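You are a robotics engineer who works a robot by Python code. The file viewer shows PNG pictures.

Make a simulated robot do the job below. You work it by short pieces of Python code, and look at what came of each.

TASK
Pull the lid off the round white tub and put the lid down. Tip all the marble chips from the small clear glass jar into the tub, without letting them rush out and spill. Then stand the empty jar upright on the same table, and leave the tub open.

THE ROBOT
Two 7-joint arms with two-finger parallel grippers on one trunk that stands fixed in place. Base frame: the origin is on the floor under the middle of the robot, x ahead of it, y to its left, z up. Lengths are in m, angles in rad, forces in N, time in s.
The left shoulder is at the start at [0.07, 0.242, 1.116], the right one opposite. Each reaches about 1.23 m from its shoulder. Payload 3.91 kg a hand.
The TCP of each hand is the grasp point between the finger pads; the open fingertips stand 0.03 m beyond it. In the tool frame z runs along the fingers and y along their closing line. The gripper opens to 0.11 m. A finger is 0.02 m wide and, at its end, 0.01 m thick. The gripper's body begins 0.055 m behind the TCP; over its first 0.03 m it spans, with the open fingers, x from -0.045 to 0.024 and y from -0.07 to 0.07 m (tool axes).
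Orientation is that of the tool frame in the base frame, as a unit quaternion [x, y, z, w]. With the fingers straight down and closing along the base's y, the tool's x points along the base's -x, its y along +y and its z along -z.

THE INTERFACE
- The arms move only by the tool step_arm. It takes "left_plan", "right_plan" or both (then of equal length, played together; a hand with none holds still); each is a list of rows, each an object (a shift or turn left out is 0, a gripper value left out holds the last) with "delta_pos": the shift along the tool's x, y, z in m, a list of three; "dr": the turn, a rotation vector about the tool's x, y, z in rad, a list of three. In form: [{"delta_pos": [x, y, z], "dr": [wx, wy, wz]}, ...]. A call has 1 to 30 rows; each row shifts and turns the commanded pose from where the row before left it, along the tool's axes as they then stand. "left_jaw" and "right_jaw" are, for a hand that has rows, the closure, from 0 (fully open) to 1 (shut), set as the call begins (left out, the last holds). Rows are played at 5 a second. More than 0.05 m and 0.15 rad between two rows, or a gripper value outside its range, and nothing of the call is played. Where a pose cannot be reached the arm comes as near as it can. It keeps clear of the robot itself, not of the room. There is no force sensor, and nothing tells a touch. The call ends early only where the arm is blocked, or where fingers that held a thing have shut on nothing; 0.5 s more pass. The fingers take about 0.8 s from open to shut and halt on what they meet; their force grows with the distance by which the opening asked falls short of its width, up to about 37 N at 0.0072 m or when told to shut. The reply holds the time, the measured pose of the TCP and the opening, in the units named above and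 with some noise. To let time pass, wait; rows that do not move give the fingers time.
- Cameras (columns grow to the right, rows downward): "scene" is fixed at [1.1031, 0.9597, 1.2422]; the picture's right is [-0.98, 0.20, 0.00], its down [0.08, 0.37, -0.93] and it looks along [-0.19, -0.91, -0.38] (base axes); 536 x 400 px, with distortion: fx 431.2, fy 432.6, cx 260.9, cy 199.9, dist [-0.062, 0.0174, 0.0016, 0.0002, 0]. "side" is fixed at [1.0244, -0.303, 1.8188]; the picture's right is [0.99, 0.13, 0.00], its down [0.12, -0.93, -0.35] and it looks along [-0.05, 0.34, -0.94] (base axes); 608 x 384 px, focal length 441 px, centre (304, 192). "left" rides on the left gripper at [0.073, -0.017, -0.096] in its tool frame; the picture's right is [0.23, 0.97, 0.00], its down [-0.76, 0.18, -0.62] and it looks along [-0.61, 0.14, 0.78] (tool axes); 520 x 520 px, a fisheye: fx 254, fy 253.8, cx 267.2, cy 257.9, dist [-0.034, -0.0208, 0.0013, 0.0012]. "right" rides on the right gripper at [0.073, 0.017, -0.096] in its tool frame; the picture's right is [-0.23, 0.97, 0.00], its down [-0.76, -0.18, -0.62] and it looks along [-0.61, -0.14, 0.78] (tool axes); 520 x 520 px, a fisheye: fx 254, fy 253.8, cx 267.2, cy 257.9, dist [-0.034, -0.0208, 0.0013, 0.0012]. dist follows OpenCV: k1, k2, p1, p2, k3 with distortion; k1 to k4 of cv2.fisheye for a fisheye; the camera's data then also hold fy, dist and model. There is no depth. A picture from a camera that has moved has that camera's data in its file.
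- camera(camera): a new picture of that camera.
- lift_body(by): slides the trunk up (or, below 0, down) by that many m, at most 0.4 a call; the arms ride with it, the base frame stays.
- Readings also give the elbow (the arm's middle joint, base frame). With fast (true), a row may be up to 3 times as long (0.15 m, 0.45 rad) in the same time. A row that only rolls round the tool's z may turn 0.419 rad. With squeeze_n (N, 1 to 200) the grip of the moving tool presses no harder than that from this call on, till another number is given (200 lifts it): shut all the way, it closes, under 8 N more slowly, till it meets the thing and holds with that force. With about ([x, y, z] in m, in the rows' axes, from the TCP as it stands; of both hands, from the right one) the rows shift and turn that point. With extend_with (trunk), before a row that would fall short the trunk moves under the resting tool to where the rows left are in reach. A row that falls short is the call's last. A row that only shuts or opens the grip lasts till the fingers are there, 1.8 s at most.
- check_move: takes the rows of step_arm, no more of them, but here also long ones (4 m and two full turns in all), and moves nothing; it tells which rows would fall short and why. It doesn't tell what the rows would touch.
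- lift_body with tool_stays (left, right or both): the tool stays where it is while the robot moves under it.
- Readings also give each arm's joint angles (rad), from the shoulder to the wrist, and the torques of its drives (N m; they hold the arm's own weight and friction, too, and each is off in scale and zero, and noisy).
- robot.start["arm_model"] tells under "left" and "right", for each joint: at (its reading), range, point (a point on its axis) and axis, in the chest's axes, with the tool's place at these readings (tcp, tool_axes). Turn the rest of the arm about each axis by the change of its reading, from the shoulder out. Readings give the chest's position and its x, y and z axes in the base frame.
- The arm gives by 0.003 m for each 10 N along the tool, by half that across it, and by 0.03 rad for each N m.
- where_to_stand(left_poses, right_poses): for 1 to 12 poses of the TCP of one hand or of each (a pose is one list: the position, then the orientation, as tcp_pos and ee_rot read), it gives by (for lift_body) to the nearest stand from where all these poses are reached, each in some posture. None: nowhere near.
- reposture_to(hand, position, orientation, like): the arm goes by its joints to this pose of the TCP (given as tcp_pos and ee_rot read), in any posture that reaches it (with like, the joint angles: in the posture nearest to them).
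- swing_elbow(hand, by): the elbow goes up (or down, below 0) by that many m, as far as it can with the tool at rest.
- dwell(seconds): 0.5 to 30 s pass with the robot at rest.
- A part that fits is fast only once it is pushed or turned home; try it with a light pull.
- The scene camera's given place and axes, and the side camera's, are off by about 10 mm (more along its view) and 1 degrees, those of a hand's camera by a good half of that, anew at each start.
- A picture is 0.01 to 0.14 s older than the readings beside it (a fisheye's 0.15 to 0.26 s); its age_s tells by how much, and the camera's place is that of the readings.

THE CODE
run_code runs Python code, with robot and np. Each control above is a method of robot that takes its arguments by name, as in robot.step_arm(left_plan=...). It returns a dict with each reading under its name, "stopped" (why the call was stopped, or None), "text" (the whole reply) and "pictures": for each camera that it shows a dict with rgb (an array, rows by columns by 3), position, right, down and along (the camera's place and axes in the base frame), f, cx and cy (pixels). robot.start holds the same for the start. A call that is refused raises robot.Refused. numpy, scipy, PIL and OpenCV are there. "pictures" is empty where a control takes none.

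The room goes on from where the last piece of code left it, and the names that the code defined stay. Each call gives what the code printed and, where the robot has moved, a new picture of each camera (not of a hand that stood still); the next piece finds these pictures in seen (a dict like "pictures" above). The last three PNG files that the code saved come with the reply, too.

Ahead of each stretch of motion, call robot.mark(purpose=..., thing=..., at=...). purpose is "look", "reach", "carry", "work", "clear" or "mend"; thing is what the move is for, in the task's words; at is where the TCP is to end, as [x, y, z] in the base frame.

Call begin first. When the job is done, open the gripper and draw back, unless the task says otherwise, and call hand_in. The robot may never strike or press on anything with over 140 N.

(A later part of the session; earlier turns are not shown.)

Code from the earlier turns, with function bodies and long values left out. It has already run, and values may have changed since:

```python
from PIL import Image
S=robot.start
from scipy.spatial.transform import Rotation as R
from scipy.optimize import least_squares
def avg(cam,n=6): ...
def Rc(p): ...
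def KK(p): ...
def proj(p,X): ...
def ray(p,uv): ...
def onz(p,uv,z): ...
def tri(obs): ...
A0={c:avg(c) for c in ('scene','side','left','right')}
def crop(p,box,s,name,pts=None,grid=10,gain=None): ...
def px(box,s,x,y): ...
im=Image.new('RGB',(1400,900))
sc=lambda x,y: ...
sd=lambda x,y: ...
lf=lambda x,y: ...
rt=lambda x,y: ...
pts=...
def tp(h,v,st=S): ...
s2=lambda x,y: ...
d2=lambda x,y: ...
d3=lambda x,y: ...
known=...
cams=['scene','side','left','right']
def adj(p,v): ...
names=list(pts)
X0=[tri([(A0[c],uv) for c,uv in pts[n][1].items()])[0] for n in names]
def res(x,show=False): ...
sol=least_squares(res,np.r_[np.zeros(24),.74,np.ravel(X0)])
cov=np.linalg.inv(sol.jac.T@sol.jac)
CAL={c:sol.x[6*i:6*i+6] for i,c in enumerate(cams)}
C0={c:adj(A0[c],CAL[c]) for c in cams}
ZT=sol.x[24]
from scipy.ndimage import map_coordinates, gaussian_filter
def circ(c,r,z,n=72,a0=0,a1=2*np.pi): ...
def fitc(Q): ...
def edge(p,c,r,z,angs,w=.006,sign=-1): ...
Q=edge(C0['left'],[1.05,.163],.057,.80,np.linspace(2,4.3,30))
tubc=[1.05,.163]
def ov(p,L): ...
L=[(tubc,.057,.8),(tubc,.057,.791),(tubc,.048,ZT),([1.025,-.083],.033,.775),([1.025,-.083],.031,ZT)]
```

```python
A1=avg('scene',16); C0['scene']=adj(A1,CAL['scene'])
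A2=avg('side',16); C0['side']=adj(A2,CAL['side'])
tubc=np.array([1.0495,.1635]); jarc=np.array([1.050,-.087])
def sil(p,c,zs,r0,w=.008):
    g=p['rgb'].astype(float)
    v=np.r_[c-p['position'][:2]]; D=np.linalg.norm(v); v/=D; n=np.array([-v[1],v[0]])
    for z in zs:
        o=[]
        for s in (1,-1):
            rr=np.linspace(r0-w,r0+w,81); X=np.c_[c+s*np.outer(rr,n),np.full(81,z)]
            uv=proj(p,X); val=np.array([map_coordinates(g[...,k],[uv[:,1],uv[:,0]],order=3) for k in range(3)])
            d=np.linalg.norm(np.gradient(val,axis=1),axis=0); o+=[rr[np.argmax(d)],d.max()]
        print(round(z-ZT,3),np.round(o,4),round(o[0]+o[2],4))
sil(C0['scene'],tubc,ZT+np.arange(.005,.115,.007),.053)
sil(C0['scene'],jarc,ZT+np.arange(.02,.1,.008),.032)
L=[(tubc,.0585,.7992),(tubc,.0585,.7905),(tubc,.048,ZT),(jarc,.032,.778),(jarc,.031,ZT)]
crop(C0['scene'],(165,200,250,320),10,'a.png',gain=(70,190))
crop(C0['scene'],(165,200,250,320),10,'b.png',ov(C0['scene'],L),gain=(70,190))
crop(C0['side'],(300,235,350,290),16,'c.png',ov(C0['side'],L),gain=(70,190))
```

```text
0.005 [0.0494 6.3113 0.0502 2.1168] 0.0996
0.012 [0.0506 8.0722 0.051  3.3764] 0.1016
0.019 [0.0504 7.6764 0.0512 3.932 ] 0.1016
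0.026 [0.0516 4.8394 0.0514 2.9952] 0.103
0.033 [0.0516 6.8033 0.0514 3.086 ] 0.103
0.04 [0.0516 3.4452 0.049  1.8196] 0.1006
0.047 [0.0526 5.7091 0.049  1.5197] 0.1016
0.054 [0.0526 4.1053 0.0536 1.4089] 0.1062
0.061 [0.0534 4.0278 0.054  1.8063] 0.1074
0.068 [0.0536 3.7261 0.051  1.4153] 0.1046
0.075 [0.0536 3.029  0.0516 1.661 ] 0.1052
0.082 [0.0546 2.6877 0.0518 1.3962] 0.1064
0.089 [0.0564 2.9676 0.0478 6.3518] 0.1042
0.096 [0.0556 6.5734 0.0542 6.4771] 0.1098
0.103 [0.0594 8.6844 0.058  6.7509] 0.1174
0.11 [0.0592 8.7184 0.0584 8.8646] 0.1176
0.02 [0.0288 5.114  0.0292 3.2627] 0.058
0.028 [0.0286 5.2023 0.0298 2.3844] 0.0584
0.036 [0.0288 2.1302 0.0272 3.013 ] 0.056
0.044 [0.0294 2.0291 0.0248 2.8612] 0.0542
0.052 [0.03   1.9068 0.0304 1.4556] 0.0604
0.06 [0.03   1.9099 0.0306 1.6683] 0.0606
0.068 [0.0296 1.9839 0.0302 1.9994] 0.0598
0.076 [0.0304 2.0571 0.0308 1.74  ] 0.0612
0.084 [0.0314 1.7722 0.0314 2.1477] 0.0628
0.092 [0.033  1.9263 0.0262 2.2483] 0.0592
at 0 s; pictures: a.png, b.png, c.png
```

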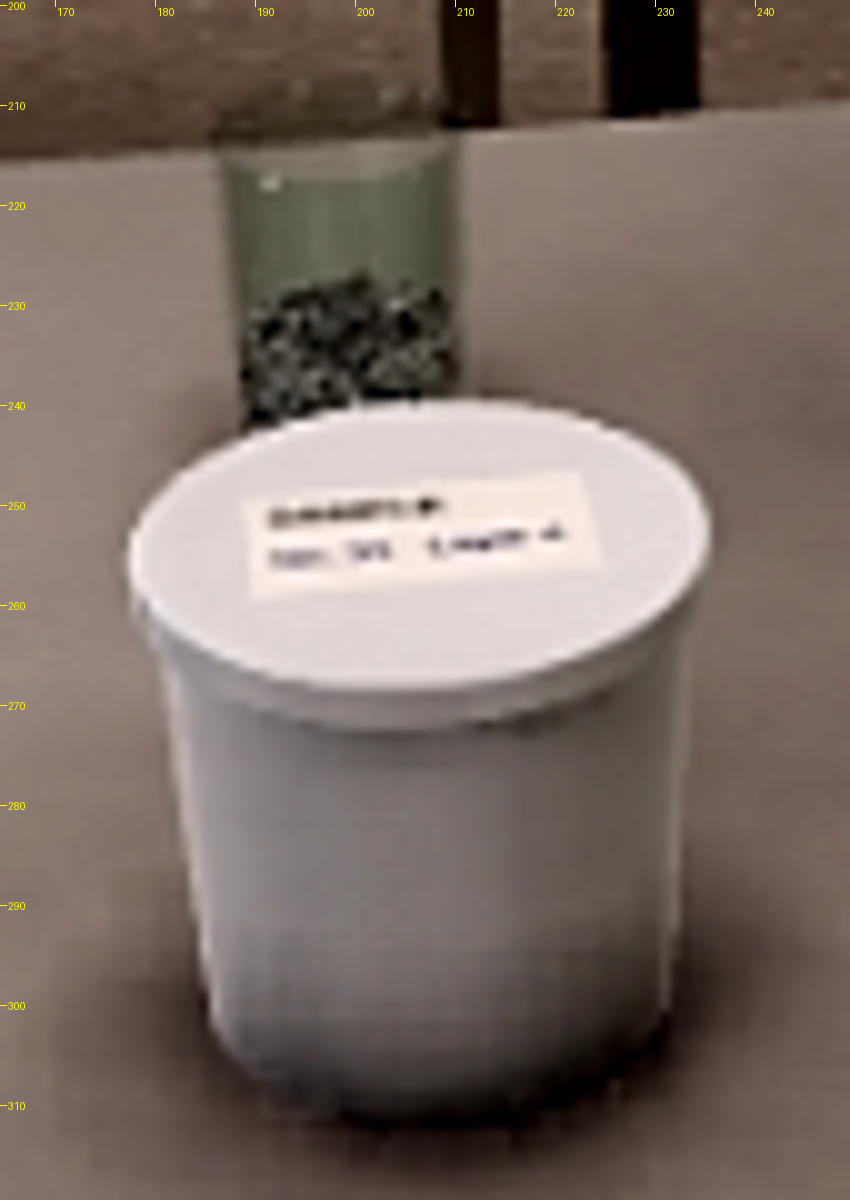

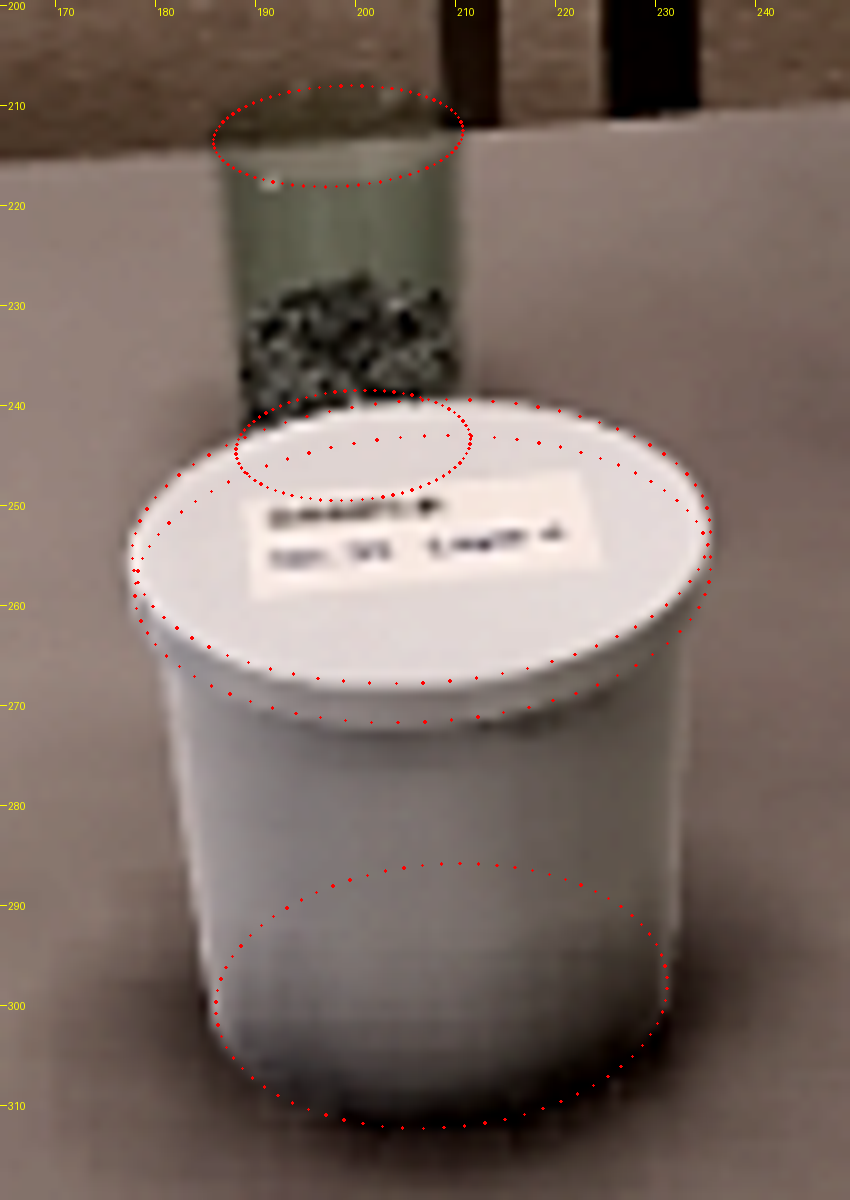

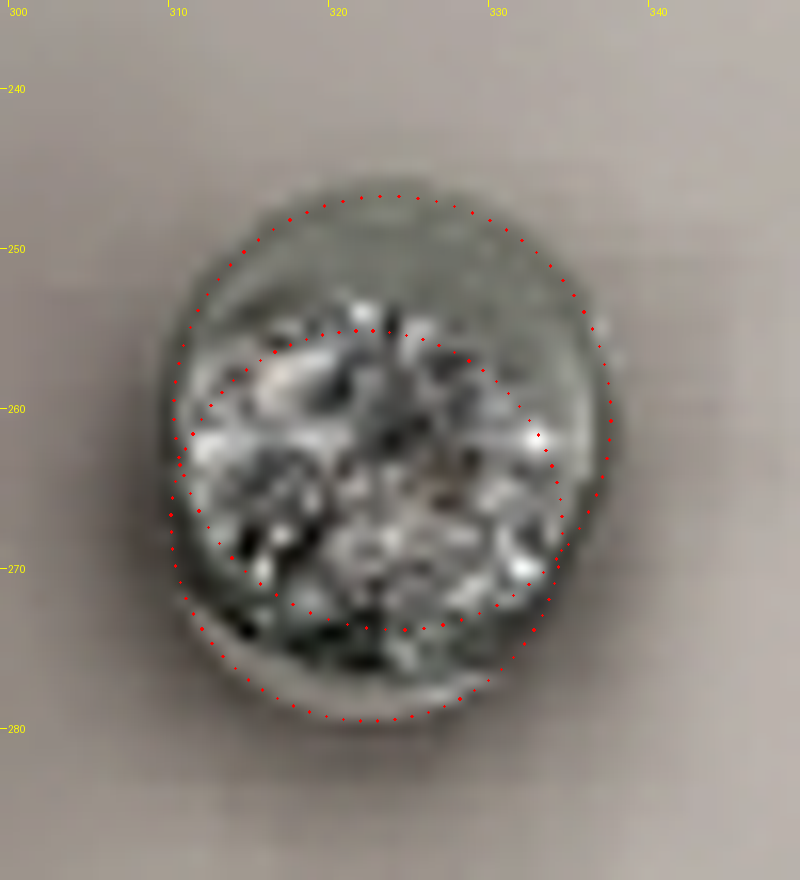

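```python
from scipy.interpolate import PchipInterpolator, CubicSpline
Rh=R.from_matrix(np.array([[0,0,1],[0,-1,0],[1,0,0]]).T)
def ori(yaw,pitch,roll): return R.from_euler('ZY',[yaw,pitch],degrees=True)*Rh*R.from_euler('z',roll,degrees=True)
cmd={h:(np.array(S[h+'_tcp_pos']),R.from_quat(S[h+'_ee_rot'])) for h in ('left','right')}
def state(n=8):
    rs=[robot.camera(camera='side') for i in range(n)]
    return rs
r=robot.camera(camera='side'); print(r.keys())
def rows(h,poses,start=None):
    p,r=start or cmd[h]; out=[]
    for P_,R_ in poses:
        out.append({'delta_pos':r.inv().apply(np.array(P_)-p).tolist(),'dr':(r.inv()*R_).as_rotvec().tolist()}); p,r=np.array(P_),R_
    return out
def lim(rw): return max(np.linalg.norm(x['delta_pos']) for x in rw),max(np.linalg.norm(x['dr']) for x in rw)
def ease(n,k=.25):
    t=(np.arange(n)+.5)/n; v=np.minimum(1,np.minimum(t,1-t)/k); return np.cumsum(v)/v.sum()
def bez(Ps,s):
    Ps=[np.array(p,float) for p in Ps]
    while len(Ps)>1: Ps=[a*(1-s)+b*s for a,b in zip(Ps,Ps[1:])]
    return Ps[0]
def show(r):
    for k in r:
        if k not in('text','pictures','chest axes'): print(k,r[k])
def go(left=None,right=None,**kw):
    a={}
    if left: a['left_plan']=rows('left',left)
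    if right: a['right_plan']=rows('right',right)
    r=robot.step_arm(**a,**kw)
    for h,ps in (('left',left),('right',right)):
        if ps:
            cmd[h]=(np.array(ps[-1][0]),ps[-1][1])
            print(h,'err',(np.array(r[h+'_tcp_pos'])-cmd[h][0]).round(4),(R.from_quat(r[h+'_ee_rot'])*cmd[h][1].inv()).as_rotvec().round(3),'gap',r[h+'_finger_gap'],'q',r[h+'_joint angles'])
    print('stopped',r['stopped'],'t',r['time_s'])
    return r
YAW=6;PIT=15
RT=ori(YAW,PIT,0); zT=RT.apply([0,0,1]); hT=np.array([np.cos(np.radians(YAW)),np.sin(np.radians(YAW)),0])
gT=np.r_[tubc,ZT+.036]-.018*zT
preT=gT-.055*zT
RL=ori(0,90,-180)
gL=np.array([tubc[0]-.035,tubc[1],.790+.03]); preL=gL+[0,0,.03]
n=30; s=ease(n,.15)
pr=[(bez([cmd['right'][0],[.72,.02,1.0],preT-.14*zT+[0,0,.02],preT],u),ori(YAW*v,90+(PIT-90)*v,-180*(1-v))) for u,v in zip(s,np.r_[ease(27,.12),1,1,1])]
pl=[(bez([cmd['left'][0],[.9,.26,1.08],preL+[0,0,.15],preL],u),RL) for u in s]
print(lim(rows('right',pr)),lim(rows('left',pl)),gT,preT)
print(robot.check_move(left_plan=rows('left',pl),right_plan=rows('right',pr))['text'])
print(robot.where_to_stand(left_poses=[list(gL)+list(RL.as_quat())],right_poses=[list(gT)+list(RT.as_quat())])['text'])
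```

```text
dict_keys(['stopped', 'text', 'taken', 'pictures'])
(np.float64(0.03370213188357994), np.float64(0.14172434247503127)) (np.float64(0.023594286552451972), np.float64(0.003464098151042574)) [1.03220858 0.1616826  0.72893313] [0.97937369 0.15612943 0.74316818]
every row is in reach
by: -0.2
at 0 s; pictures: scene, side
```

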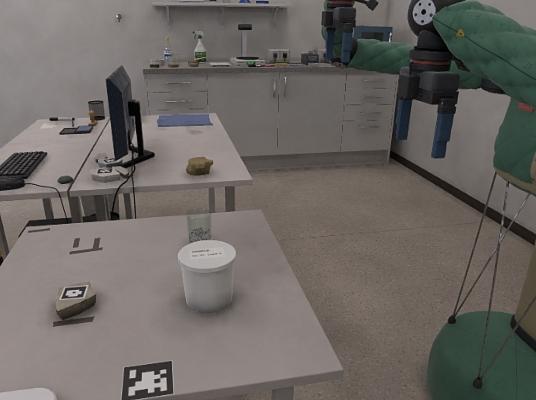

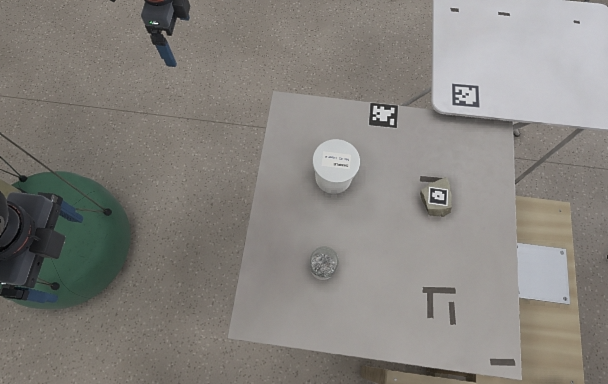

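```python
def chk(left=None,right=None):
    a={}
    if left: a['left_plan']=rows('left',left)
    if right: a['right_plan']=rows('right',right)
    try: print(robot.check_move(**a)['text'])
    except robot.Refused as e: print('refused',e)
def wts(**k):
    print(robot.where_to_stand(**{h+'_poses':[list(p)+list(r.as_quat()) for p,r in v] for h,v in k.items()})['text'])
chk(pl[2::3]+[(gL,RL),(gL+[0,0,.04],RL),([.93,.32,.86],RL),([.93,.32,ZT+.031],RL)],pr[2::3]+[(gT,RT)]*4)
wts(left=[(gL,RL)]); wts(right=[(gT,RT)]); wts(left=[([.93,.32,ZT+.031],RL)])
RJ=ori(0,15,0); gJ=np.r_[jarc,ZT+.04]
wts(right=[(gJ,RJ)])
pour=[(np.array([1.04,.09,.85]),R.from_euler('x',-90,degrees=True)*RJ),(np.array([1.04,.13,.86]),R.from_euler('x',-140,degrees=True)*RJ)]
wts(right=pour)
chk(right=pr[2::3]+[(gT,RT),(preT-.03*zT,RT),(gJ-[.08,0,0],RJ),(gJ,RJ),(gJ+[0,0,.1],RJ)]+pour)
```

```text
every row is in reach
by: 0.0
by: -0.3
by: -0.1
by: -0.2
by: -0.2
right hand would fall short: row 13, 14, 15, 16 (row 13: joint 3, 5 at its end (1 is at the shoulder); short by 0.195 m and 0.087 rad; another posture of the arm reaches the last pose; with extend_with the robot looks for a place from which the rows are in reach)
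at 0 s; pictures: scene, side
```

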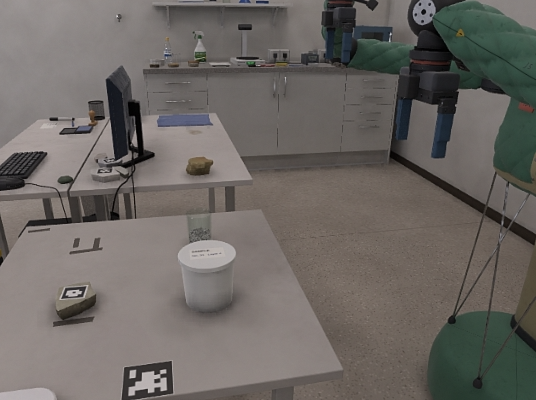

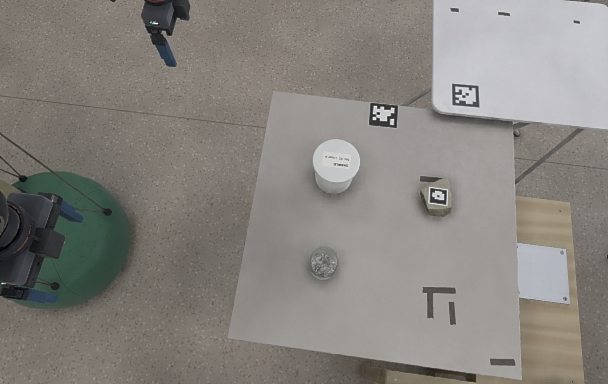

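```python
AM=S['arm_model']; CH=np.array(S['chest position']); CA=np.array(S['chest axes']).T
def fk(h,q,dz=0):
    m=AM[h]; Rm=np.eye(3); t=np.zeros(3); Ps=[];As=[]
    for i in range(7):
        p=np.array(m['point'][i]);a=np.array(m['axis'][i]);a/=np.linalg.norm(a)
        Ps.append(Rm@p+t);As.append(Rm@a)
        Ri=R.from_rotvec(a*(q[i]-m['at'][i])).as_matrix(); t=Rm@(p-Ri@p)+t; Rm=Rm@Ri
    o=CH+[0,0,dz]
    return CA@(Rm@m['tcp']+t)+o,R.from_matrix(CA@Rm@np.array(m['tool_axes']).T),np.array(Ps)@CA.T+o,np.array(As)@CA.T
def track(h,q,poses,dz=0,pr_=1):
    q=np.array(q,float); rg=np.array(AM[h]['range'])
    for k,(P_,R_) in enumerate(poses):
        for it in range(300):
            p,r,Ps,As=fk(h,q,dz); e=np.r_[P_-p,(R_*r.inv()).as_rotvec()]
            if np.linalg.norm(e)<1e-4: break
            J=np.vstack([np.cross(As,p-Ps).T,As.T]); e*=min(1,.03/np.linalg.norm(e))
            q=np.clip(q+J.T@np.linalg.solve(J@J.T+1e-4*np.eye(6),e),rg[:,0],rg[:,1])
        if pr_ and (k%pr_==pr_-1): print(k,q.round(2),'el',Ps[3].round(2),'wr',Ps[5].round(2),round(np.linalg.norm(e),3))
    return q
print(fk('right',S['right_joint angles'])[0])
seq=pr[2::3]+[(gT,RT),(preT-.03*zT,RT),(gJ-[.08,0,0],RJ),(gJ,RJ),(gJ+[0,0,.1],RJ)]+pour
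for dz in (0,-.2):
    track('right',S['right_joint angles'],seq,dz)
track('left',S['left_joint angles'],pl[2::3]+[(gL,RL),(np.array([.93,.32,ZT+.031]),RL)],0,2)
track('left',S['left_joint angles'],pl[2::3]+[(gL,RL),(np.array([.93,.32,ZT+.031]),RL)],-.2,2)
```

```text
[ 0.6435381  -0.21216221  1.18339622]
0 [ 1.6   0.8  -1.14  2.   -1.43  1.95 -1.74] el [ 0.47 -0.61  1.14] wr [ 0.65 -0.18  1.35] 0.0
1 [ 1.55  0.71 -1.21  2.04 -1.66  1.82 -1.3 ] el [ 0.5  -0.57  1.12] wr [ 0.64 -0.12  1.28] 0.0
2 [ 1.48  0.61 -1.28  2.04 -1.94  1.73 -0.86] el [ 0.53 -0.52  1.08] wr [ 0.64 -0.05  1.21] 0.0
3 [ 1.38  0.52 -1.32  1.99 -2.23  1.66 -0.46] el [ 0.55 -0.48  1.03] wr [0.65 0.   1.13] 0.0
4 [ 1.26  0.43 -1.33  1.91 -2.53  1.58 -0.08] el [ 0.56 -0.43  0.97] wr [0.66 0.05 1.06] 0.0
5 [ 1.12  0.35 -1.3   1.8  -2.82  1.47  0.27] el [ 0.54 -0.39  0.9 ] wr [0.68 0.08 0.98] 0.0
6 [ 1.4   0.29 -1.76  1.66 -2.86  1.24  1.06] el [ 0.59 -0.36  1.02] wr [0.71 0.11 0.91] 0.0
7 [ 1.7   0.04 -2.31  1.49 -2.86  1.09  2.03] el [ 0.61 -0.24  1.16] wr [0.74 0.13 0.84] 0.0
8 [ 1.72 -0.11 -2.51  1.33 -2.86  1.01  2.42] el [ 0.6  -0.16  1.16] wr [0.78 0.13 0.8 ] 0.0
9 [ 1.69 -0.12 -2.52  1.27 -2.86  0.98  2.42] el [ 0.6  -0.15  1.15] wr [0.8  0.14 0.79] 0.0
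10 [ 1.62 -0.16 -2.53  1.07 -2.85  0.86  2.38] el [ 0.6  -0.14  1.11] wr [0.85 0.14 0.78] 0.0
11 [ 1.73 -0.11 -2.52  1.37 -2.86  1.04  2.43] el [ 0.6  -0.16  1.17] wr [0.77 0.13 0.8 ] 0.0
12 [ 1.76  0.17 -2.57  1.52 -2.86  1.04  2.57] el [ 0.6  -0.31  1.19] wr [ 0.79 -0.06  0.8 ] 0.03
13 [ 1.7   0.13 -2.57  1.28 -2.86  0.88  2.54] el [ 0.61 -0.29  1.16] wr [ 0.87 -0.06  0.79] 0.03
14 [ 1.84  0.17 -2.57  1.4  -2.86  0.86  2.45] el [ 0.6  -0.32  1.23] wr [ 0.87 -0.08  0.88] 0.03
15 [ 1.75 -0.16 -2.57  1.15 -2.67  1.27  0.82] el [ 0.6  -0.14  1.18] wr [0.86 0.14 0.85] 0.0
16 [ 1.69 -0.2  -2.57  1.08 -2.86  1.36  0.02] el [ 0.6  -0.11  1.15] wr [0.86 0.16 0.82] 0.015
0 [ 2.01  0.73 -1.3   1.76 -1.18  2.01 -1.81] el [ 0.45 -0.58  1.11] wr [ 0.65 -0.18  1.35] 0.0
1 [ 1.99  0.67 -1.37  1.84 -1.35  1.82 -1.37] el [ 0.47 -0.55  1.1 ] wr [ 0.64 -0.12  1.28] 0.0
2 [ 1.94  0.6  -1.44  1.89 -1.56  1.67 -0.91] el [ 0.5  -0.52  1.09] wr [ 0.64 -0.05  1.21] 0.0
3 [ 1.87  0.52 -1.5   1.9  -1.81  1.56 -0.44] el [ 0.54 -0.48  1.06] wr [0.65 0.   1.13] 0.0
4 [ 1.78  0.45 -1.54  1.88 -2.08  1.49  0.02] el [ 0.56 -0.44  1.02] wr [0.66 0.05 1.06] 0.0
5 [ 1.65  0.38 -1.55  1.82 -2.37  1.44  0.45] el [ 0.58 -0.41  0.96] wr [0.68 0.08 0.98] 0.0
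6 [ 1.51  0.32 -1.52  1.74 -2.67  1.38  0.83] el [ 0.59 -0.38  0.89] wr [0.71 0.11 0.91] 0.0
7 [ 1.53  0.27 -1.66  1.62 -2.86  1.24  1.38] el [ 0.6  -0.35  0.89] wr [0.74 0.13 0.84] 0.0
8 [ 1.69  0.18 -1.96  1.5  -2.86  1.11  1.84] el [ 0.61 -0.3   0.97] wr [0.78 0.13 0.8 ] 0.0
9 [ 1.68  0.16 -1.97  1.45 -2.86  1.07  1.85] el [ 0.61 -0.29  0.96] wr [0.8  0.14 0.79] 0.0
10 [ 1.65  0.1  -1.98  1.28 -2.86  0.97  1.82] el [ 0.61 -0.27  0.94] wr [0.85 0.14 0.78] 0.0
11 [ 1.7   0.18 -1.97  1.53 -2.86  1.13  1.86] el [ 0.61 -0.31  0.97] wr [0.77 0.13 0.8 ] 0.0
12 [ 2.05  0.25 -2.57  1.69 -2.86  0.96  2.4 ] el [ 0.56 -0.36  1.13] wr [ 0.79 -0.09  0.78] 0.017
13 [ 1.98  0.2  -2.57  1.47 -2.85  0.82  2.37] el [ 0.57 -0.33  1.1 ] wr [ 0.87 -0.09  0.78] 0.0
14 [ 2.12  0.21 -2.57  1.5  -2.73  0.75  2.28] el [ 0.54 -0.34  1.17] wr [ 0.87 -0.09  0.88] 0.0
15 [ 2.06 -0.15 -2.57  1.29 -2.48  1.18  0.74] el [ 0.56 -0.14  1.14] wr [0.86 0.14 0.85] 0.0
16 [ 2.01 -0.19 -2.57  1.24 -2.69  1.27 -0.03] el [ 0.56 -0.12  1.11] wr [0.86 0.16 0.82] 0.0
1 [ 1.36  0.8  -1.    1.77  1.5  -2.    0.91] el [0.47 0.61 1.05] wr [0.77 0.27 1.26] 0.0
3 [ 1.4   0.62 -1.07  1.46  1.38 -1.95  0.77] el [0.52 0.53 1.06] wr [0.89 0.23 1.23] 0.0
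5 [ 1.4   0.48 -1.13  1.21  1.29 -1.86  0.66] el [0.56 0.46 1.05] wr [0.96 0.2  1.18] 0.0
7 [ 1.37  0.38 -1.17  1.04  1.24 -1.75  0.59] el [0.58 0.41 1.03] wr [1.01 0.17 1.1 ] 0.0
9 [ 1.32  0.36 -1.19  0.99  1.21 -1.68  0.56] el [0.58 0.4  1.  ] wr [1.01 0.16 1.04] 0.0
11 [ 1.12  0.65 -1.18  1.25  1.2  -1.55  0.53] el [0.48 0.54 0.93] wr [0.93 0.32 0.91] 0.0
1 [ 1.86  0.78 -1.34  1.59  1.81 -2.    0.89] el [0.46 0.6  1.04] wr [0.77 0.27 1.26] 0.0
3 [ 1.83  0.6  -1.39  1.29  1.7  -1.95  0.74] el [0.52 0.52 1.04] wr [0.89 0.23 1.23] 0.0
5 [ 1.79  0.46 -1.43  1.07  1.63 -1.87  0.63] el [0.56 0.45 1.03] wr [0.96 0.2  1.18] 0.0
7 [ 1.72  0.38 -1.46  0.96  1.58 -1.79  0.59] el [0.58 0.41 0.99] wr [1.01 0.17 1.1 ] 0.0
9 [ 1.66  0.38 -1.47  0.97  1.56 -1.72  0.59] el [0.58 0.41 0.96] wr [1.01 0.16 1.04] 0.0
11 [ 1.52  0.73 -1.5   1.33  1.52 -1.6   0.61] el [0.5  0.57 0.9 ] wr [0.93 0.32 0.91] 0.0
at 0 s; pictures: none, as the robot has not moved
```

```python
def hv(y): return np.array([np.cos(np.radians(y)),np.sin(np.radians(y)),0])
def mkseq(dz,YT,YJ,YP,PT=15,PJ=15):
    RT=ori(YT,PT,0); zT=RT.apply([0,0,1]); gT=np.r_[tubc,ZT+.036]-.02*zT; preT=gT-.055*zT
    p0=cmd['right'][0]+[0,0,dz]
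    pr=[(bez([p0,p0+[.06,.15,-.05],preT-.12*zT+[0,0,.02],preT],u),ori(YT*v,90+(PT-90)*v,-180*(1-v))) for u,v in zip(ease(30,.15),np.r_[ease(27,.12),1,1,1])]
    RJ=ori(YJ,PJ,0); gJ=np.r_[jarc,ZT+.04]
    out=pr[4::5]+[(gT,RT),(preT-.03*zT,RT),(gJ-.08*hv(YJ),RJ),(gJ,RJ),(gJ+[0,0,.1],RJ)]
    for th in (45,90,115,140):
        Q=R.from_rotvec(-np.radians(th)*hv(YP)); lip=np.r_[tubc,.82]-.02*hv(YP+90)
        out.append((lip-Q.apply(.031*hv(YP+90)+[0,0,.05]),Q*ori(YP,PJ,0)))
    return out
for a in ((-.2,30,20,20),(-.25,30,20,20),(-.3,30,20,20),(-.25,30,25,30,15,20)):
    print(a); track('right',S['right_joint angles'],mkseq(*a),a[0])
print(onz(C0['right'],[[201,221],[22,285]],.70),tri([(C0['right'],[201,221]),(C0['scene'],[252,180])]))
```

```text
(-0.2, 30, 20, 20)
0 [ 1.61  0.77 -1.15  2.01 -1.53  1.89 -1.54] el [ 0.48 -0.6   0.95] wr [ 0.64 -0.16  1.14] 0.0
1 [ 1.54  0.66 -1.2   2.01 -1.87  1.7  -0.96] el [ 0.52 -0.55  0.92] wr [ 0.65 -0.1   1.08] 0.0
2 [ 1.39  0.55 -1.18  1.94 -2.24  1.49 -0.4 ] el [ 0.54 -0.5   0.84] wr [ 0.68 -0.04  1.  ] 0.0
3 [ 1.17  0.43 -1.08  1.81 -2.6   1.23  0.1 ] el [ 0.54 -0.44  0.74] wr [ 0.73 -0.01  0.91] 0.0
4 [ 0.95  0.26 -0.88  1.61 -2.83  0.87  0.5 ] el [ 0.52 -0.35  0.63] wr [0.79 0.02 0.82] 0.0
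5 [ 0.94  0.19 -0.86  1.49 -2.85  0.76  0.52] el [ 0.52 -0.32  0.62] wr [0.83 0.04 0.79] 0.0
6 [ 0.99  0.12 -0.88  1.31 -2.84  0.67  0.5 ] el [ 0.54 -0.28  0.64] wr [0.87 0.06 0.78] 0.0
7 [ 0.92  0.23 -0.85  1.58 -2.86  0.81  0.54] el [ 0.51 -0.34  0.61] wr [0.8  0.02 0.8 ] 0.0
8 [ 0.82  0.5  -0.73  1.69 -2.81  0.78  0.56] el [ 0.44 -0.48  0.6 ] wr [ 0.8  -0.18  0.78] 0.0
9 [ 0.92  0.4  -0.77  1.46 -2.79  0.7   0.51] el [ 0.49 -0.43  0.63] wr [ 0.88 -0.15  0.78] 0.0
10 [ 1.03  0.41 -0.76  1.5  -2.7   0.81  0.49] el [ 0.52 -0.43  0.68] wr [ 0.88 -0.15  0.88] 0.0
11 [ 1.79  0.18 -2.1   1.28 -2.86  0.8   1.13] el [ 0.6  -0.31  1.02] wr [0.89 0.06 0.84] 0.025
12 [ 2.03 -0.05 -2.54  1.28 -2.86  0.9   0.87] el [ 0.57 -0.19  1.13] wr [0.88 0.08 0.85] 0.0
13 [ 2.05 -0.11 -2.57  1.28 -2.86  0.97  0.56] el [ 0.56 -0.17  1.13] wr [0.87 0.11 0.86] 0.03
14 [ 2.06 -0.15 -2.57  1.28 -2.86  1.02  0.25] el [ 0.55 -0.14  1.14] wr [0.86 0.14 0.86] 0.03
(-0.25, 30, 20, 20)
0 [ 1.61  0.77 -1.15  2.01 -1.52  1.89 -1.54] el [ 0.48 -0.59  0.9 ] wr [ 0.64 -0.16  1.1 ] 0.0
1 [ 1.55  0.66 -1.19  2.   -1.85  1.71 -0.96] el [ 0.52 -0.55  0.87] wr [ 0.65 -0.1   1.04] 0.0
2 [ 1.42  0.55 -1.17  1.93 -2.21  1.51 -0.41] el [ 0.55 -0.5   0.81] wr [ 0.68 -0.04  0.98] 0.0
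3 [ 1.22  0.42 -1.07  1.81 -2.55  1.26  0.1 ] el [ 0.55 -0.44  0.71] wr [ 0.73 -0.01  0.9 ] 0.0
4 [ 1.01  0.26 -0.88  1.63 -2.79  0.92  0.5 ] el [ 0.53 -0.35  0.6 ] wr [0.79 0.02 0.82] 0.0
5 [ 1.    0.19 -0.86  1.51 -2.81  0.82  0.53] el [ 0.53 -0.32  0.6 ] wr [0.83 0.04 0.79] 0.0
6 [ 1.04  0.12 -0.88  1.33 -2.8   0.73  0.5 ] el [ 0.55 -0.28  0.61] wr [0.87 0.06 0.78] 0.0
7 [ 0.98  0.23 -0.85  1.59 -2.81  0.87  0.54] el [ 0.53 -0.34  0.59] wr [0.8  0.02 0.8 ] 0.0
8 [ 0.88  0.51 -0.73  1.71 -2.77  0.84  0.56] el [ 0.46 -0.48  0.58] wr [ 0.8  -0.18  0.78] 0.0
9 [ 0.97  0.41 -0.77  1.48 -2.74  0.75  0.5 ] el [ 0.5  -0.43  0.6 ] wr [ 0.88 -0.15  0.78] 0.0
10 [ 1.09  0.41 -0.76  1.5  -2.66  0.86  0.47] el [ 0.53 -0.43  0.65] wr [ 0.88 -0.15  0.88] 0.0
11 [ 1.72  0.24 -1.86  1.29 -2.86  0.83  0.87] el [ 0.6  -0.34  0.93] wr [0.89 0.06 0.84] 0.001
12 [ 2.02  0.03 -2.39  1.29 -2.86  0.89  0.7 ] el [ 0.57 -0.23  1.08] wr [0.88 0.08 0.85] 0.0
13 [ 2.11 -0.09 -2.57  1.29 -2.86  0.93  0.53] el [ 0.55 -0.17  1.11] wr [0.88 0.1  0.85] 0.03
14 [ 2.12 -0.14 -2.57  1.29 -2.86  0.97  0.22] el [ 0.54 -0.15  1.12] wr [0.86 0.13 0.85] 0.03
(-0.3, 30, 20, 20)
0 [ 1.61  0.77 -1.15  2.01 -1.52  1.89 -1.54] el [ 0.48 -0.59  0.85] wr [ 0.64 -0.16  1.05] 0.0
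1 [ 1.57  0.65 -1.19  1.99 -1.84  1.72 -0.96] el [ 0.52 -0.55  0.83] wr [ 0.65 -0.1   1.01] 0.0
2 [ 1.45  0.54 -1.16  1.92 -2.18  1.53 -0.41] el [ 0.55 -0.49  0.77] wr [ 0.68 -0.04  0.95] 0.0
3 [ 1.27  0.42 -1.06  1.8  -2.5   1.29  0.09] el [ 0.56 -0.43  0.69] wr [ 0.73 -0.01  0.89] 0.0
4 [ 1.07  0.26 -0.87  1.63 -2.74  0.97  0.5 ] el [ 0.55 -0.35  0.58] wr [0.79 0.02 0.82] 0.0
5 [ 1.06  0.19 -0.86  1.51 -2.77  0.87  0.53] el [ 0.55 -0.32  0.58] wr [0.83 0.04 0.79] 0.0
6 [ 1.1   0.13 -0.87  1.35 -2.76  0.78  0.49] el [ 0.56 -0.28  0.59] wr [0.87 0.06 0.78] 0.0
7 [ 1.04  0.23 -0.85  1.6  -2.77  0.92  0.54] el [ 0.54 -0.34  0.57] wr [0.8  0.02 0.8 ] 0.0
8 [ 0.94  0.51 -0.73  1.72 -2.72  0.89  0.55] el [ 0.48 -0.49  0.55] wr [ 0.8  -0.18  0.78] 0.0
9 [ 1.03  0.41 -0.77  1.5  -2.7   0.81  0.49] el [ 0.52 -0.44  0.58] wr [ 0.88 -0.15  0.78] 0.0
10 [ 1.15  0.4  -0.75  1.49 -2.62  0.91  0.46] el [ 0.54 -0.43  0.63] wr [ 0.88 -0.15  0.88] 0.0
11 [ 1.6   0.26 -1.57  1.29 -2.86  0.88  0.59] el [ 0.6  -0.35  0.83] wr [0.89 0.06 0.84] 0.0
12 [ 1.99  0.11 -2.2   1.29 -2.86  0.89  0.49] el [ 0.57 -0.27  1.02] wr [0.88 0.08 0.85] 0.0
13 [ 2.15 -0.06 -2.53  1.29 -2.86  0.89  0.45] el [ 0.54 -0.19  1.08] wr [0.88 0.09 0.85] 0.0
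14 [ 2.17 -0.13 -2.57  1.29 -2.86  0.92  0.19] el [ 0.53 -0.15  1.09] wr [0.87 0.12 0.85] 0.03
(-0.25, 30, 25, 30, 15, 20)
0 [ 1.61  0.77 -1.15  2.01 -1.52  1.89 -1.54] el [ 0.48 -0.59  0.9 ] wr [ 0.64 -0.16  1.1 ] 0.0
1 [ 1.55  0.66 -1.19  2.   -1.85  1.71 -0.96] el [ 0.52 -0.55  0.87] wr [ 0.65 -0.1   1.04] 0.0
2 [ 1.42  0.55 -1.17  1.93 -2.21  1.51 -0.41] el [ 0.55 -0.5   0.81] wr [ 0.68 -0.04  0.98] 0.0
3 [ 1.22  0.42 -1.07  1.81 -2.55  1.26  0.1 ] el [ 0.55 -0.44  0.71] wr [ 0.73 -0.01  0.9 ] 0.0
4 [ 1.01  0.26 -0.88  1.63 -2.79  0.92  0.5 ] el [ 0.53 -0.35  0.6 ] wr [0.79 0.02 0.82] 0.0
5 [ 1.    0.19 -0.86  1.51 -2.81  0.82  0.53] el [ 0.53 -0.32  0.6 ] wr [0.83 0.04 0.79] 0.0
6 [ 1.04  0.12 -0.88  1.33 -2.8   0.73  0.5 ] el [ 0.55 -0.28  0.61] wr [0.87 0.06 0.78] 0.0
7 [ 0.98  0.23 -0.85  1.59 -2.81  0.87  0.54] el [ 0.53 -0.34  0.59] wr [0.8  0.02 0.8 ] 0.0
8 [ 0.94  0.55 -0.78  1.68 -2.56  0.85  0.44] el [ 0.47 -0.5   0.61] wr [ 0.82 -0.2   0.79] 0.0
9 [ 1.02  0.44 -0.81  1.46 -2.53  0.78  0.37] el [ 0.51 -0.45  0.63] wr [ 0.89 -0.16  0.79] 0.0
10 [ 1.13  0.43 -0.8   1.47 -2.47  0.89  0.36] el [ 0.54 -0.45  0.68] wr [ 0.89 -0.16  0.89] 0.0
11 [ 1.38  0.24 -1.27  1.24 -2.86  0.8   0.23] el [ 0.6  -0.33  0.77] wr [0.91 0.05 0.85] 0.0
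12 [ 2.05 -0.01 -2.49  1.26 -2.86  0.78  0.85] el [ 0.56 -0.22  1.09] wr [0.9  0.07 0.85] 0.03
13 [ 2.1  -0.11 -2.57  1.27 -2.86  0.89  0.68] el [ 0.55 -0.16  1.11] wr [0.88 0.11 0.85] 0.03
14 [ 2.12 -0.17 -2.57  1.28 -2.86  0.97  0.43] el [ 0.54 -0.13  1.12] wr [0.86 0.15 0.85] 0.03
[[ 0.85538327 -0.44196827  0.7       ]
 [ 0.87549645 -1.69777317  0.7       ]] (array([ 0.84262057, -0.42945734,  0.73338658]), [array([-0.2,  1.3]), array([0.8, 0.5])])
at 0 s; pictures: none, as the robot has not moved
```

```python
YT=0;PT=15
RT=ori(YT,PT,0); zT=RT.apply([0,0,1]); gT=np.r_[tubc,ZT+.036]-.02*zT; preT=gT-.055*zT
p0=cmd['left'][0]
pl=[(bez([p0,p0+[.08,-.05,-.08],preT-.12*zT+[0,0,.02],preT],u),ori(YT*v,90+(PT-90)*v,-180*(1-v))) for u,v in zip(ease(30,.15),np.r_[ease(27,.12),1,1,1])]
RJ=ori(-10,15,0); gJ=np.r_[jarc,ZT+.04]
seq=pl[2::3]+[(gT,RT),(preT-.03*zT,RT),(gJ-.08*hv(-10),RJ),(gJ,RJ),(gJ+[0,0,.1],RJ),(np.array([1.05,.09,.85]),ori(-15,5,-90)),(np.array([1.05,.13,.86]),ori(-15,5,-140))]
track('left',S['left_joint angles'],seq); chk(left=seq)
def lidpose(yaw,pit,c=tubc,d=.025,z=.790):
    Rr=ori(yaw,pit,-180); return np.r_[c,z]-d*hv(yaw)-Rr.apply([-.01,0,.03]),Rr
for pit in (80,85,90):
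    gL,RL=lidpose(5,pit); preL=gL+[0,0,.03]
    pr=[(bez([cmd['right'][0],[.85,-.02,1.13],preL+[-.02,-.02,.15],preL],u),ori(5*u,90+(pit-90)*u,-180)) for u in ease(30,.15)]
    print(pit); track('right',S['right_joint angles'],pr[9::10]+[(gL,RL)]); chk(left=pl[2::3]+[(gT,RT)]*2,right=pr[2::3]+[(gL,RL),(gL+[0,0,.04],RL)]); wts(right=[(gL,RL)],left=[(gT,RT)])
```

```text
0 [ 1.3   0.91 -0.96  2.    1.51 -1.95  0.83] el [0.42 0.65 1.04] wr [0.68 0.28 1.25] 0.0
1 [ 1.27  0.91 -1.01  2.03  1.33 -1.82  0.42] el [0.42 0.65 1.03] wr [0.68 0.26 1.21] 0.0
2 [ 1.25  0.9  -1.08  2.04  1.14 -1.66  0.04] el [0.42 0.65 1.02] wr [0.68 0.24 1.16] 0.0
3 [ 1.23  0.89 -1.18  2.04  0.93 -1.49 -0.31] el [0.42 0.64 1.01] wr [0.68 0.22 1.1 ] 0.0
4 [ 1.23  0.87 -1.3   2.    0.71 -1.33 -0.62] el [0.43 0.63 1.  ] wr [0.69 0.2  1.04] 0.0
5 [ 1.23  0.83 -1.43  1.94  0.47 -1.19 -0.88] el [0.44 0.62 0.99] wr [0.7  0.19 0.97] 0.0
6 [ 1.25  0.78 -1.56  1.84  0.21 -1.07 -1.1 ] el [0.46 0.59 0.99] wr [0.72 0.18 0.9 ] 0.0
7 [ 1.27  0.71 -1.69  1.72 -0.05 -1.01 -1.27] el [0.48 0.57 0.98] wr [0.75 0.17 0.84] 0.0
8 [ 1.27  0.65 -1.74  1.59 -0.17 -0.96 -1.33] el [0.5  0.54 0.98] wr [0.78 0.16 0.8 ] 0.0
9 [ 1.27  0.63 -1.74  1.55 -0.18 -0.94 -1.33] el [0.51 0.53 0.97] wr [0.79 0.16 0.79] 0.0
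10 [ 1.26  0.56 -1.74  1.38 -0.18 -0.84 -1.31] el [0.52 0.5  0.96] wr [0.85 0.16 0.78] 0.0
11 [ 1.27  0.67 -1.74  1.63 -0.18 -0.99 -1.33] el [0.5  0.55 0.98] wr [0.76 0.16 0.8 ] 0.0
12 [ 1.25  0.31 -1.75  1.4  -0.17 -0.94 -1.36] el [0.57 0.37 0.94] wr [ 0.79 -0.04  0.78] 0.0
13 [ 1.26  0.21 -1.74  1.14 -0.15 -0.78 -1.36] el [0.58 0.32 0.95] wr [ 0.87 -0.06  0.78] 0.0
14 [ 1.37  0.25 -1.72  1.26  0.   -0.83 -1.47] el [0.59 0.34 1.01] wr [ 0.87 -0.06  0.88] 0.0
15 [ 0.91  0.45 -0.98  1.41 -0.21 -0.52 -0.42] el [0.48 0.45 0.83] wr [0.87 0.14 0.87] 0.0
16 [ 0.75  0.37 -0.66  1.43  0.02 -0.48 -0.03] el [0.44 0.42 0.76] wr [0.87 0.18 0.88] 0.0
every row is in reach
80
0 [ 1.59  0.47 -1.24  1.59 -1.6   1.88 -2.06] el [ 0.57 -0.46  1.14] wr [ 0.81 -0.05  1.3 ] 0.0
1 [ 1.52  0.12 -1.36  1.06 -1.81  1.64 -2.28] el [ 0.61 -0.27  1.1 ] wr [0.94 0.1  1.17] 0.0
2 [ 1.42 -0.06 -1.42  0.76 -1.9   1.44 -2.42] el [ 0.6  -0.18  1.04] wr [0.98 0.16 1.03] 0.0
3 [ 1.4  -0.06 -1.43  0.74 -1.91  1.41 -2.43] el [ 0.6  -0.17  1.03] wr [0.98 0.16 1.  ] 0.0
every row is in reach
by: None
85
0 [ 1.59  0.46 -1.24  1.57 -1.58  1.9  -2.06] el [ 0.57 -0.45  1.14] wr [ 0.81 -0.05  1.3 ] 0.0
1 [ 1.53  0.09 -1.36  1.   -1.77  1.68 -2.31] el [ 0.61 -0.26  1.1 ] wr [0.95 0.11 1.17] 0.0
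2 [ 1.44 -0.11 -1.41  0.63 -1.84  1.49 -2.49] el [ 0.6  -0.15  1.05] wr [1.   0.16 1.04] 0.0
3 [ 1.41 -0.12 -1.42  0.61 -1.85  1.46 -2.5 ] el [ 0.6  -0.14  1.04] wr [1.   0.16 1.01] 0.0
every row is in reach
by: None
90
0 [ 1.59  0.46 -1.24  1.56 -1.56  1.91 -2.07] el [ 0.57 -0.45  1.14] wr [ 0.82 -0.05  1.3 ] 0.0
1 [ 1.53  0.07 -1.36  0.94 -1.73  1.72 -2.34] el [ 0.61 -0.24  1.1 ] wr [0.96 0.11 1.17] 0.0
2 [ 1.45 -0.18 -1.41  0.46 -1.79  1.55 -2.59] el [ 0.59 -0.11  1.06] wr [1.01 0.16 1.04] 0.0
3 [ 1.43 -0.2  -1.42  0.43 -1.79  1.52 -2.61] el [ 0.59 -0.1   1.05] wr [1.01 0.16 1.01] 0.0
every row is in reach
by: None
at 0 s; pictures: scene, side
```

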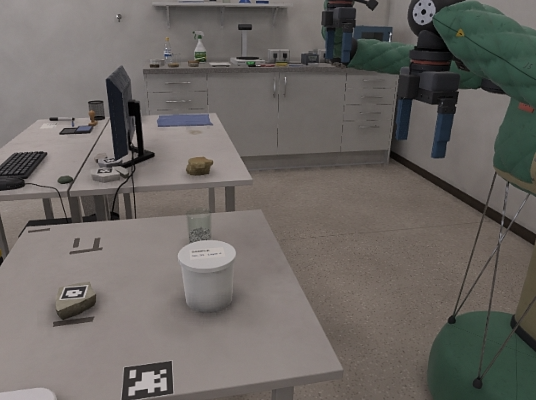

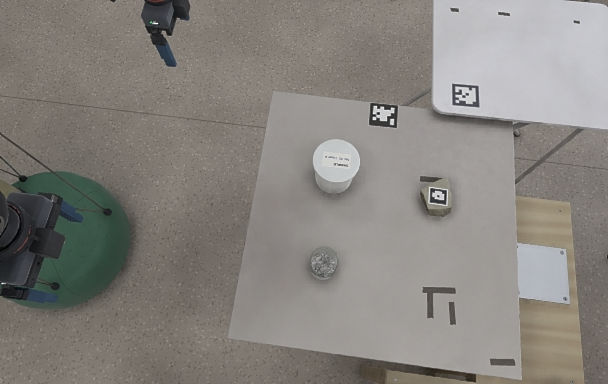

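```python
YL,PL=4,86
gL,RL=lidpose(YL,PL); preL=gL+[0,0,.025]
pr=[(bez([cmd['right'][0],[.85,-.04,1.14],preL+[-.01,-.02,.17],preL],u),ori(YL*u,90+(PL-90)*u,-180)) for u in ease(30,.15)]
print(lim(rows('right',pr)),lim(rows('left',pl)))
t=robot.check_move(left_plan=rows('left',pl),right_plan=rows('right',pr))['text']; print(t)
chk(right=pr[2::3]+[(gL,RL),(gL+[0,0,.04],RL),([.93,-.19,.85],RL),([.95,-.2,ZT+.031],RL)])
if 'every row' in t:
    robot.mark(purpose='reach',thing='round white tub and its lid',at=gT.tolist())
    r=go(left=pl,right=pr); show(r)
```

```text
(np.float64(0.03034815821711844), np.float64(0.003863375867302182)) (np.float64(0.019823485031964024), np.float64(0.14311790337934058))
every row is in reach
every row is in reach
left err [-0.0013 -0.0003  0.0023] [ 0.003 -0.001  0.002] gap 0.1099 q [1.346, 0.632, -1.841, 1.592, -0.161, -0.981, -1.267]
right err [ 0.0002 -0.0015 -0.0007] [-0.006 -0.    -0.002] gap 0.1101 q [1.517, -0.077, -1.634, 0.696, -1.616, 1.433, -2.429]
stopped None t 7.2
stopped None
time_s 7.2
left_tcp_pos [0.9758, 0.1632, 0.746]
left_ee_rot [0.793, 0.0, 0.609, -0.002]
left_finger_gap 0.1099
left_joint angles [1.346, 0.632, -1.841, 1.592, -0.161, -0.981, -1.267]
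left_joint torques [69.66, 5.01, 21.02, 1.75, -0.75, -0.17, -0.28]
left_elbow [0.5135, 0.5331, 1.0046]
right_tcp_pos [1.0127, 0.1594, 0.8435]
right_ee_rot [-0.034, 0.999, -0.002, 0.035]
right_finger_gap 0.1101
right_joint angles [1.517, -0.077, -1.634, 0.696, -1.616, 1.433, -2.429]
right_joint torques [56.16, -0.58, 10.37, -1.02, -0.63, 0.08, 0.4]
right_elbow [0.6052, -0.1636, 1.085]
left joints allow a turn about the tool's z of [2.269, -5.061]
right joints allow a turn about the tool's z of [5.411, -0.524]
trunk travel left (down, up) [-0.561, 0.379]
chest position [0.0135, 0.0032, 1.115]
at 7 s; pictures: scene, right, left, side
```

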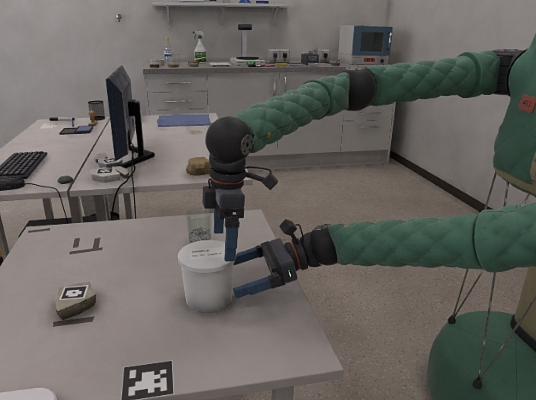

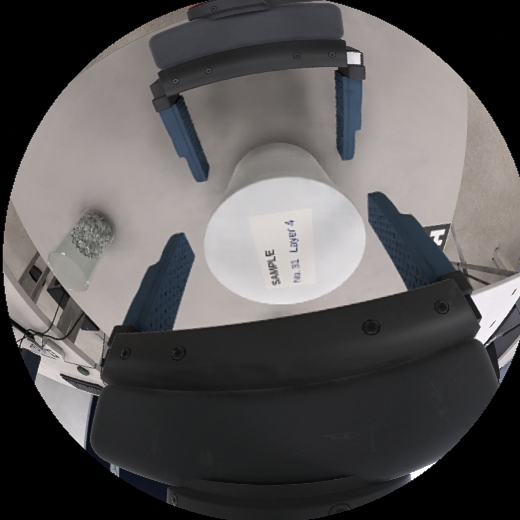

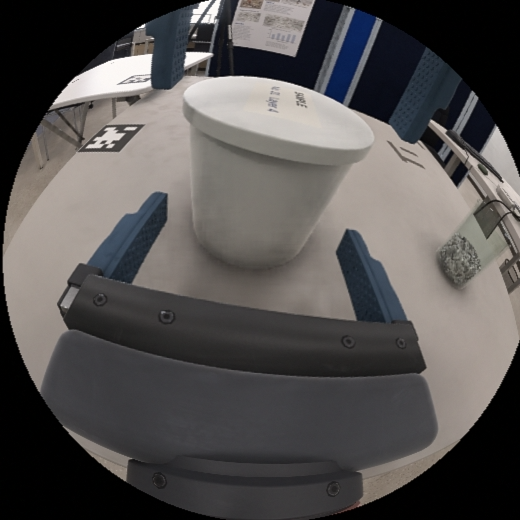

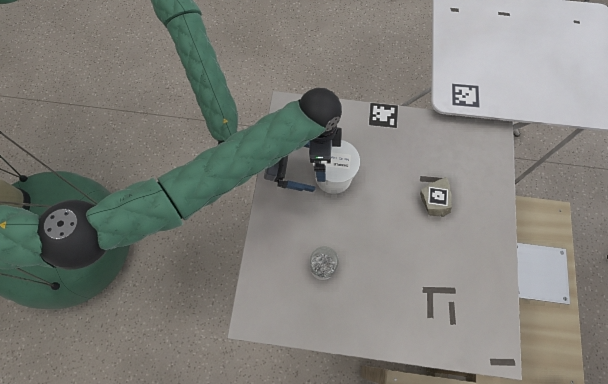

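```python
S1=r
A1={c:avg(c,8) for c in cams}
C1={c:adj(A1[c],CAL[c]) for c in cams}
L=[(tubc,.0585,.7992),(tubc,.0585,.7905),(tubc,.049,ZT),(jarc,.032,.778),(jarc,.030,ZT)]
def tips(st): return np.array([tp(h,[x,s*y,.03],st) for h in('left','right') for x in(-.01,.01) for s in(-1,1) for y in (st[h+'_finger_gap']/2,st[h+'_finger_gap']/2+.01)])
crop(C1['left'],(130,55,440,285),4,'a.png',np.vstack([ov(C1['left'],L),proj(C1['left'],tips(S1))]),grid=20)
crop(C1['right'],(160,120,400,320),5,'b.png',np.vstack([ov(C1['right'],L),proj(C1['right'],tips(S1))]),grid=20)
crop(C1['scene'],(165,150,345,330),6,'c.png',proj(C1['scene'],tips(S1)),grid=20)
for c in('left','right'): print(A1[c]['position'])
```

```text
[0.9011 0.1788 0.8401]
[0.9329 0.1731 0.9343]
at 7 s; pictures: a.png, b.png, c.png
```

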